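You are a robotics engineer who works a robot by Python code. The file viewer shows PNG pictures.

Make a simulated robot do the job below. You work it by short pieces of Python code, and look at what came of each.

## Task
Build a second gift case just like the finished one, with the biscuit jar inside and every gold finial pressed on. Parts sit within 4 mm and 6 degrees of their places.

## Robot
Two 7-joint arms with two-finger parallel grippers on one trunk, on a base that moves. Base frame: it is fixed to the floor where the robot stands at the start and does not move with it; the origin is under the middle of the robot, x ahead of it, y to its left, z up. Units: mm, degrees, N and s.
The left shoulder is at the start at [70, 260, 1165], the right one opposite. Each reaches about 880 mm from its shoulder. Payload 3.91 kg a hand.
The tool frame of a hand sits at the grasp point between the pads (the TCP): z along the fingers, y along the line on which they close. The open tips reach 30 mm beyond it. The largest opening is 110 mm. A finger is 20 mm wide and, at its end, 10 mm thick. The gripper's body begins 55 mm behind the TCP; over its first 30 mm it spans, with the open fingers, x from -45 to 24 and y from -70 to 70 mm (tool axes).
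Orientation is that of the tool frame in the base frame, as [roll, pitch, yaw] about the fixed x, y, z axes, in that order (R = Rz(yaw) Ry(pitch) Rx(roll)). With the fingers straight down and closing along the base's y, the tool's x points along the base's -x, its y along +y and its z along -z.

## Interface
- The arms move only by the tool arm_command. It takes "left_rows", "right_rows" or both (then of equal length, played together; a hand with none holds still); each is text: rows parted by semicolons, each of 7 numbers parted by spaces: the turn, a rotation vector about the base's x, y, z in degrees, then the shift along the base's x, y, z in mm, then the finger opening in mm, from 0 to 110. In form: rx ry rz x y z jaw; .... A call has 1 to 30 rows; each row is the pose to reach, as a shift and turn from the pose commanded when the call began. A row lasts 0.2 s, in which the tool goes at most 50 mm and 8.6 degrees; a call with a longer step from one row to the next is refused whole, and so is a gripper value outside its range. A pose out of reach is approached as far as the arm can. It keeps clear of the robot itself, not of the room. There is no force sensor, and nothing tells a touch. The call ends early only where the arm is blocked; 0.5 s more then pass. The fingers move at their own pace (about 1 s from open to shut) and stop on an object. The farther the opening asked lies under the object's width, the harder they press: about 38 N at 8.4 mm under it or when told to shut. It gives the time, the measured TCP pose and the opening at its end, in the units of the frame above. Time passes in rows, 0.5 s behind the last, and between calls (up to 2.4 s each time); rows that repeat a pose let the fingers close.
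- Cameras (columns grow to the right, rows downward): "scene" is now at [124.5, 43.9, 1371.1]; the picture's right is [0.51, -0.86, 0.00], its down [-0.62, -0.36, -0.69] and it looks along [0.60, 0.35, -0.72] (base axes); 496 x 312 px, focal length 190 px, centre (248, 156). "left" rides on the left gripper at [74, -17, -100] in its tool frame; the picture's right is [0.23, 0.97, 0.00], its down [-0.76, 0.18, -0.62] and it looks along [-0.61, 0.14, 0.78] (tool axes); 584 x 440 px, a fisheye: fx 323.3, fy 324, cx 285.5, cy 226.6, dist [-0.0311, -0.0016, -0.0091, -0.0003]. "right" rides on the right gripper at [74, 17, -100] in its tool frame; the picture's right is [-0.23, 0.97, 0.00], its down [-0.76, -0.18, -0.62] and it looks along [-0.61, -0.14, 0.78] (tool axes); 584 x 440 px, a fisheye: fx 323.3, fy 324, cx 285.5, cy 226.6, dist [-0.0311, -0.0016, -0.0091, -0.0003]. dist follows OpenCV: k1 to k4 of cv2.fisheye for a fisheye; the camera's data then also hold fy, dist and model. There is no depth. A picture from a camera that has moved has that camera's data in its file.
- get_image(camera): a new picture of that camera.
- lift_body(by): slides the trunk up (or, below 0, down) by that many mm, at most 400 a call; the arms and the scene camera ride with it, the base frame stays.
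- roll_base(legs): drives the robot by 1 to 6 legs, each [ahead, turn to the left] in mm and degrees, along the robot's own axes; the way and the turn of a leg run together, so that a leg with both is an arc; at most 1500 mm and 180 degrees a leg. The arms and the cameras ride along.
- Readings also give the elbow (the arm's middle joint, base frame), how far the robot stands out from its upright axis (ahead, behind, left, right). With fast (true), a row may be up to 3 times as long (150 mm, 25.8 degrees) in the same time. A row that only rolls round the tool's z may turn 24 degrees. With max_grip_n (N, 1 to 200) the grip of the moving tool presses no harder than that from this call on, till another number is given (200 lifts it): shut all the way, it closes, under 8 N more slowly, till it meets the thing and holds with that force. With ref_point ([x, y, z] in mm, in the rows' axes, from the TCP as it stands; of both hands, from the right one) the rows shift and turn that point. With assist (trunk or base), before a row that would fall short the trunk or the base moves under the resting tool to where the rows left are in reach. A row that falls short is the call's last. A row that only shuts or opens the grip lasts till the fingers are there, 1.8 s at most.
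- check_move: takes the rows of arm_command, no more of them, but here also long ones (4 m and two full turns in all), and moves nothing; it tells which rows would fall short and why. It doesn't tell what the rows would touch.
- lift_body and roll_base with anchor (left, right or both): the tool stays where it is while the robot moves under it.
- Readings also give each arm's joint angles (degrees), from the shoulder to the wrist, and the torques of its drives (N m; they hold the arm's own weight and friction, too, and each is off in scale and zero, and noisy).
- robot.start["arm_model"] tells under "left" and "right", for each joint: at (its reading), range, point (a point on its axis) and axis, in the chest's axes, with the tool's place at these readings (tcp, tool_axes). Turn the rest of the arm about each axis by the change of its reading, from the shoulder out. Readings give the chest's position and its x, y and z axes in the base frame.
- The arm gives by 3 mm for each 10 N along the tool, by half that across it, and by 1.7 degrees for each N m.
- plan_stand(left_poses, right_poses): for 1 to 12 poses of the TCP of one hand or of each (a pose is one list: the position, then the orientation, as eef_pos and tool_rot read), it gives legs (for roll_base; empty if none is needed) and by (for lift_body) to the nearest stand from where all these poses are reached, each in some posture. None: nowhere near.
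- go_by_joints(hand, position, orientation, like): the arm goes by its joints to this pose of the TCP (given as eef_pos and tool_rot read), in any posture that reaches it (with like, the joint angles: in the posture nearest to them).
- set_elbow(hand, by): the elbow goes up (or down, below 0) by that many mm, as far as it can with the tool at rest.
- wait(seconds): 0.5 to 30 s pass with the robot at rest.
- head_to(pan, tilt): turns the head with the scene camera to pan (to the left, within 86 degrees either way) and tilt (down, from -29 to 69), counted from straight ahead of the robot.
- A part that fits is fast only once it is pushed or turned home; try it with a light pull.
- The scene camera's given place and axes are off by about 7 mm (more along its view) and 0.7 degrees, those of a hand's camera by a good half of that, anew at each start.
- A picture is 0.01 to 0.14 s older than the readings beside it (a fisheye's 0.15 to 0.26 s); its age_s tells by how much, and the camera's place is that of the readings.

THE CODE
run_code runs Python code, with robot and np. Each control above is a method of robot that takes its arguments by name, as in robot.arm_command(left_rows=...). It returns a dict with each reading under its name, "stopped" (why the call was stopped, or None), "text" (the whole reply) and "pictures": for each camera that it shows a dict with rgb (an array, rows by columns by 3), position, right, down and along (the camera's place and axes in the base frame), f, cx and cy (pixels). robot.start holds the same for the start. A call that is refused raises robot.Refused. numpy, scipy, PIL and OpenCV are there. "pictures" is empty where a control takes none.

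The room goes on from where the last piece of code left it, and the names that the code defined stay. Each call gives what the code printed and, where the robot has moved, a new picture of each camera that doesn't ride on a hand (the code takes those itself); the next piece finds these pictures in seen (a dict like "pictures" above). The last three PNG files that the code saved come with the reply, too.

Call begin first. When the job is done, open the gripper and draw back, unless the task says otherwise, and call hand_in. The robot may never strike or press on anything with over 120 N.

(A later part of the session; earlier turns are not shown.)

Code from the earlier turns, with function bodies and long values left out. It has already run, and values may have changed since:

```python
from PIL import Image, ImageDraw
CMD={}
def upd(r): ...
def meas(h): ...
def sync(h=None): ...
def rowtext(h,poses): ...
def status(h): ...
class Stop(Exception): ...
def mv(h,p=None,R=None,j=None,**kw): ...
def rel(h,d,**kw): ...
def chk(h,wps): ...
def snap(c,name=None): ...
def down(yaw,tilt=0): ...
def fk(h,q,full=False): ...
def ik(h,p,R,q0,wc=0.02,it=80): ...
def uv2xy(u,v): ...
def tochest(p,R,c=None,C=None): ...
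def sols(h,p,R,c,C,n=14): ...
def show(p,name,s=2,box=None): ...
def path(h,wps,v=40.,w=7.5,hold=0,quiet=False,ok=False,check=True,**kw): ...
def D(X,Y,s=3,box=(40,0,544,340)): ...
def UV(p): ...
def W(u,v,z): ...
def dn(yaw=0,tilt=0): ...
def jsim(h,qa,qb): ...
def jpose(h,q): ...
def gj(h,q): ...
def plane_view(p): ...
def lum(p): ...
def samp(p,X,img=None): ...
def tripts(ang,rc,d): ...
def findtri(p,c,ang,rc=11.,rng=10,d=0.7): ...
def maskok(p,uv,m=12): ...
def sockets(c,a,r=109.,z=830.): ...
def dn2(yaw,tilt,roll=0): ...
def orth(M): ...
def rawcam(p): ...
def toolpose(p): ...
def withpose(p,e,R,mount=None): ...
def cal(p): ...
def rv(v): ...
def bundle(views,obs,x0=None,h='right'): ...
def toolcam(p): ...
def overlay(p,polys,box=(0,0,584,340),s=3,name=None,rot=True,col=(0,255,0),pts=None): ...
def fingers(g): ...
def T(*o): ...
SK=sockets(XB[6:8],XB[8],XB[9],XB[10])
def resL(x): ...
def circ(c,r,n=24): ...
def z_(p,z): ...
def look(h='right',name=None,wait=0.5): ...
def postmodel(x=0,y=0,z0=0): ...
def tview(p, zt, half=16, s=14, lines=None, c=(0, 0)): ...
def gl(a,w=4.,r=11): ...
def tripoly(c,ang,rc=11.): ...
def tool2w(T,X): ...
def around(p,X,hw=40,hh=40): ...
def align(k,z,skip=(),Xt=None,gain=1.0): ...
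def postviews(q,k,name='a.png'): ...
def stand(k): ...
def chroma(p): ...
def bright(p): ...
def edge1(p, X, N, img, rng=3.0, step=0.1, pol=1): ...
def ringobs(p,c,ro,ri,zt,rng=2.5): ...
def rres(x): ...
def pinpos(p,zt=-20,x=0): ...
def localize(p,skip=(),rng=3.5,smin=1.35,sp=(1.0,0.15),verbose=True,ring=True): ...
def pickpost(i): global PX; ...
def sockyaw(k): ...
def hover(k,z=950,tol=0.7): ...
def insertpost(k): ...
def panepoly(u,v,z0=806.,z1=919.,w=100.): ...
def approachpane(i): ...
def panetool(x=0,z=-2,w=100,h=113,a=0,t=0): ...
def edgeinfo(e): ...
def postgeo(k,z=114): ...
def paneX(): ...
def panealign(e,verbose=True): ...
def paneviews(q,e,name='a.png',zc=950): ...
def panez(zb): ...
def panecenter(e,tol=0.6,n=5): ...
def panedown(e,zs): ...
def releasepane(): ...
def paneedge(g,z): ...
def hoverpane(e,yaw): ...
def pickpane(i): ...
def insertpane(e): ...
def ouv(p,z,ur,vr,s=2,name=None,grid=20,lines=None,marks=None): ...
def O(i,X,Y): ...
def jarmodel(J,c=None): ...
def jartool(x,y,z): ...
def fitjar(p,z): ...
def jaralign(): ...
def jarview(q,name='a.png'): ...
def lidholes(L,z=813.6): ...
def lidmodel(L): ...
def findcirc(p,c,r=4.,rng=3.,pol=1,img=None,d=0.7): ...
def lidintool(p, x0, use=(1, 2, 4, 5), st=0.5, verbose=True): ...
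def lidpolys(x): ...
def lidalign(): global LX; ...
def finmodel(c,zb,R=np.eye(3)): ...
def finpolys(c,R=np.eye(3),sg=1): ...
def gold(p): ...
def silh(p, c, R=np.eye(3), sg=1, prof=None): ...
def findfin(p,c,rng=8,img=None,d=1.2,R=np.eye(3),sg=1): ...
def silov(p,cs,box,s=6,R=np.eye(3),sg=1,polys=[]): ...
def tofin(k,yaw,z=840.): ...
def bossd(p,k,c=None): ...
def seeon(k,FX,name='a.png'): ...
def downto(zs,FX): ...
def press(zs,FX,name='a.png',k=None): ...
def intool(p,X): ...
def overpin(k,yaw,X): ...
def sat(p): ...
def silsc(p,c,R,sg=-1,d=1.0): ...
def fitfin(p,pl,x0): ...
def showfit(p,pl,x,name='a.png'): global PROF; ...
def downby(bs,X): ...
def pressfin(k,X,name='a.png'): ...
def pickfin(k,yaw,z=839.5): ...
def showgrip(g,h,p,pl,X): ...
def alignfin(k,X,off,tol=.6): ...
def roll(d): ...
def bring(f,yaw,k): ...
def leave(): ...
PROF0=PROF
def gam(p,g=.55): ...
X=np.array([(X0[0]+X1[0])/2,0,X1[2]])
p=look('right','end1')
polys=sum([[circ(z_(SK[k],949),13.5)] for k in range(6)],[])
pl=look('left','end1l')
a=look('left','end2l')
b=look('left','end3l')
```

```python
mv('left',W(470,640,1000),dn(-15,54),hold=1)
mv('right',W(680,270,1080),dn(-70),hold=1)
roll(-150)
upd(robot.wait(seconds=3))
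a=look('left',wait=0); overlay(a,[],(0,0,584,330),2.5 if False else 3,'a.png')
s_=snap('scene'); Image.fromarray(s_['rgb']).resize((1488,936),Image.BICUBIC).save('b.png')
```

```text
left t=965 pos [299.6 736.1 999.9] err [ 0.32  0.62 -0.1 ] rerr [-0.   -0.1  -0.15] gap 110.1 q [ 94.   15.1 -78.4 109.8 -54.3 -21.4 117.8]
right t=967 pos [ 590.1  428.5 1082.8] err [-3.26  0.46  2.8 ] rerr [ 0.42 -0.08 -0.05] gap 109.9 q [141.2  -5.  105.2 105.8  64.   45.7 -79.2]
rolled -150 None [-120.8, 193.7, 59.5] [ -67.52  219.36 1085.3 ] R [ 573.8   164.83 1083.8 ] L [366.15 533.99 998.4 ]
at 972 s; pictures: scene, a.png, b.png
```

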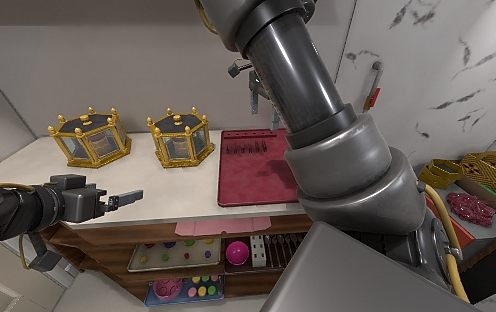

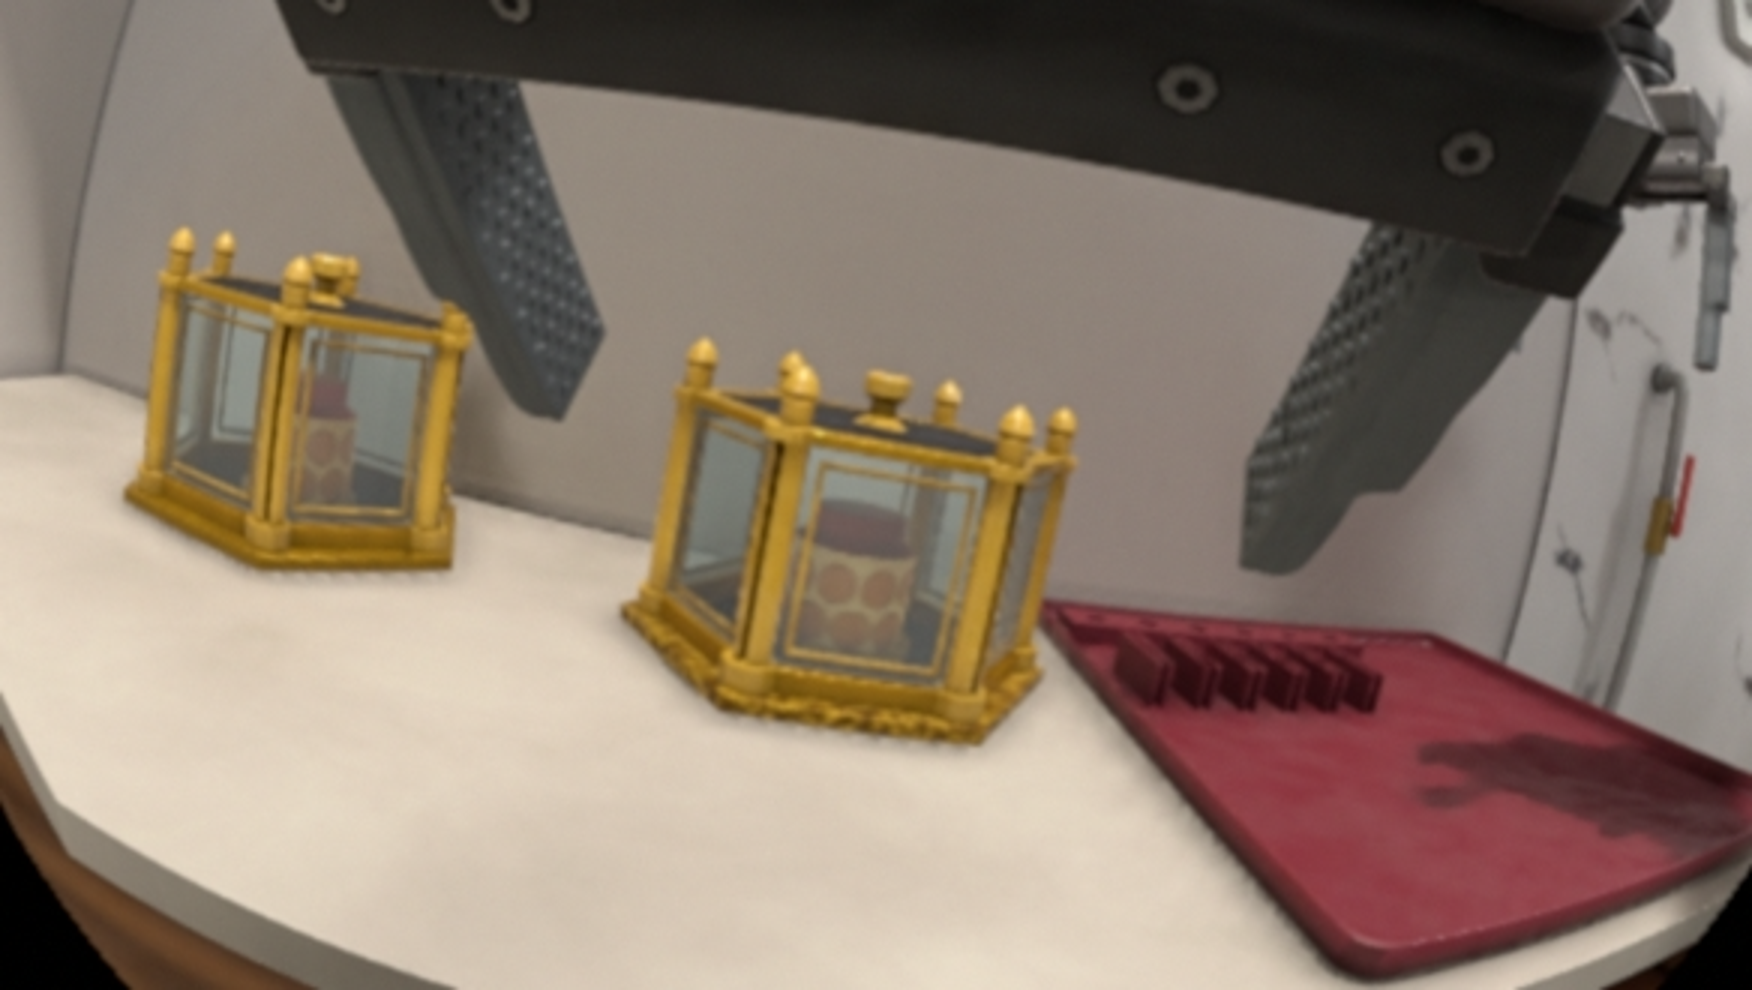

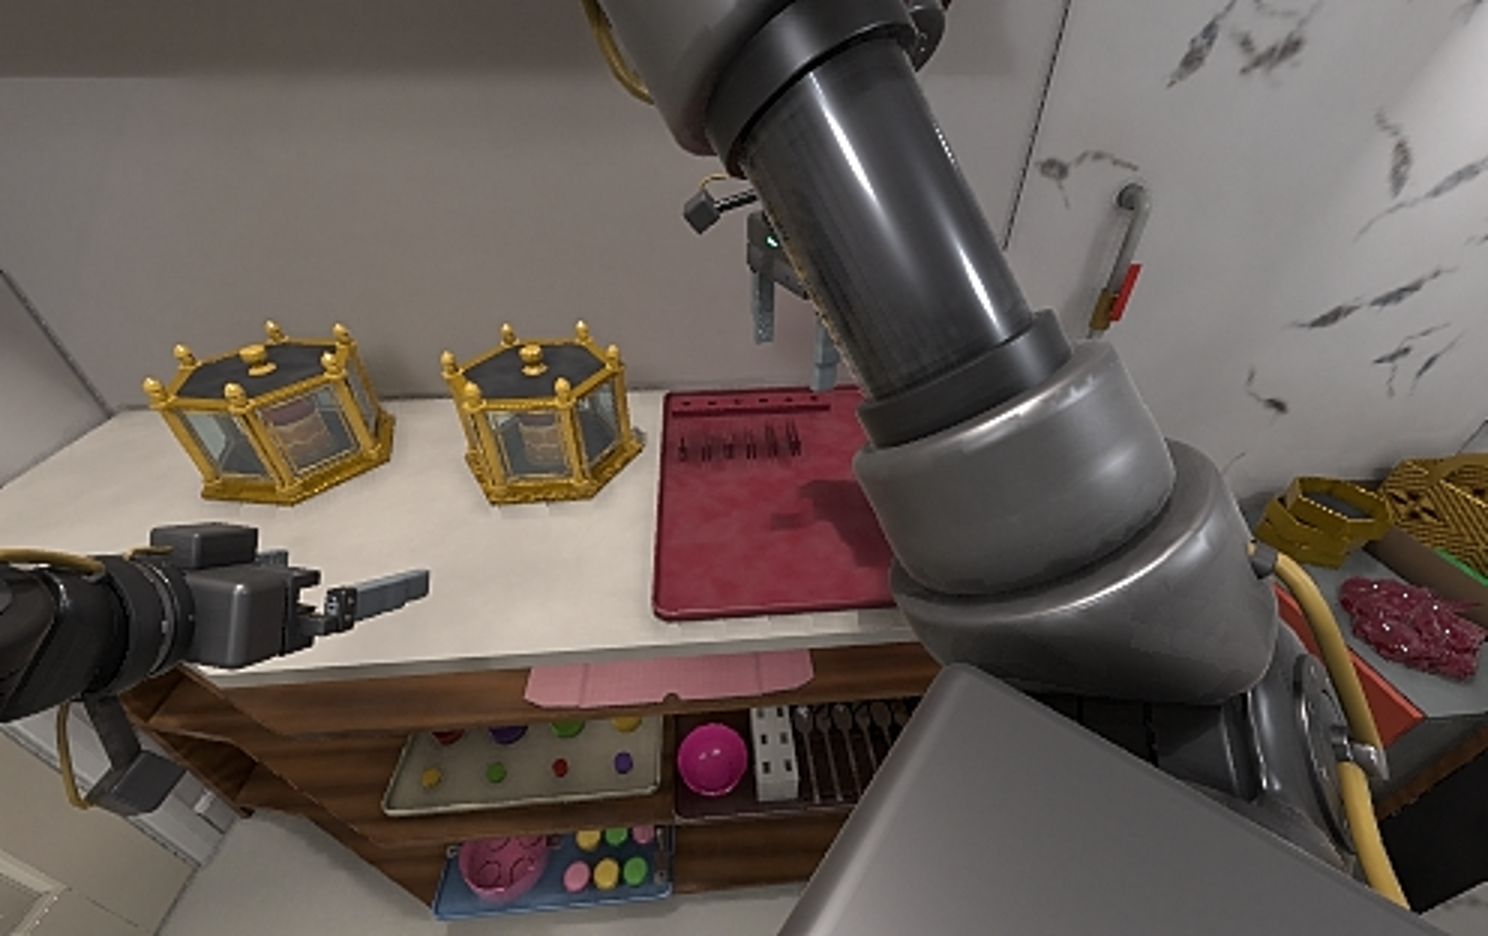

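Request:
hand_in()

```text
Handed in.
```

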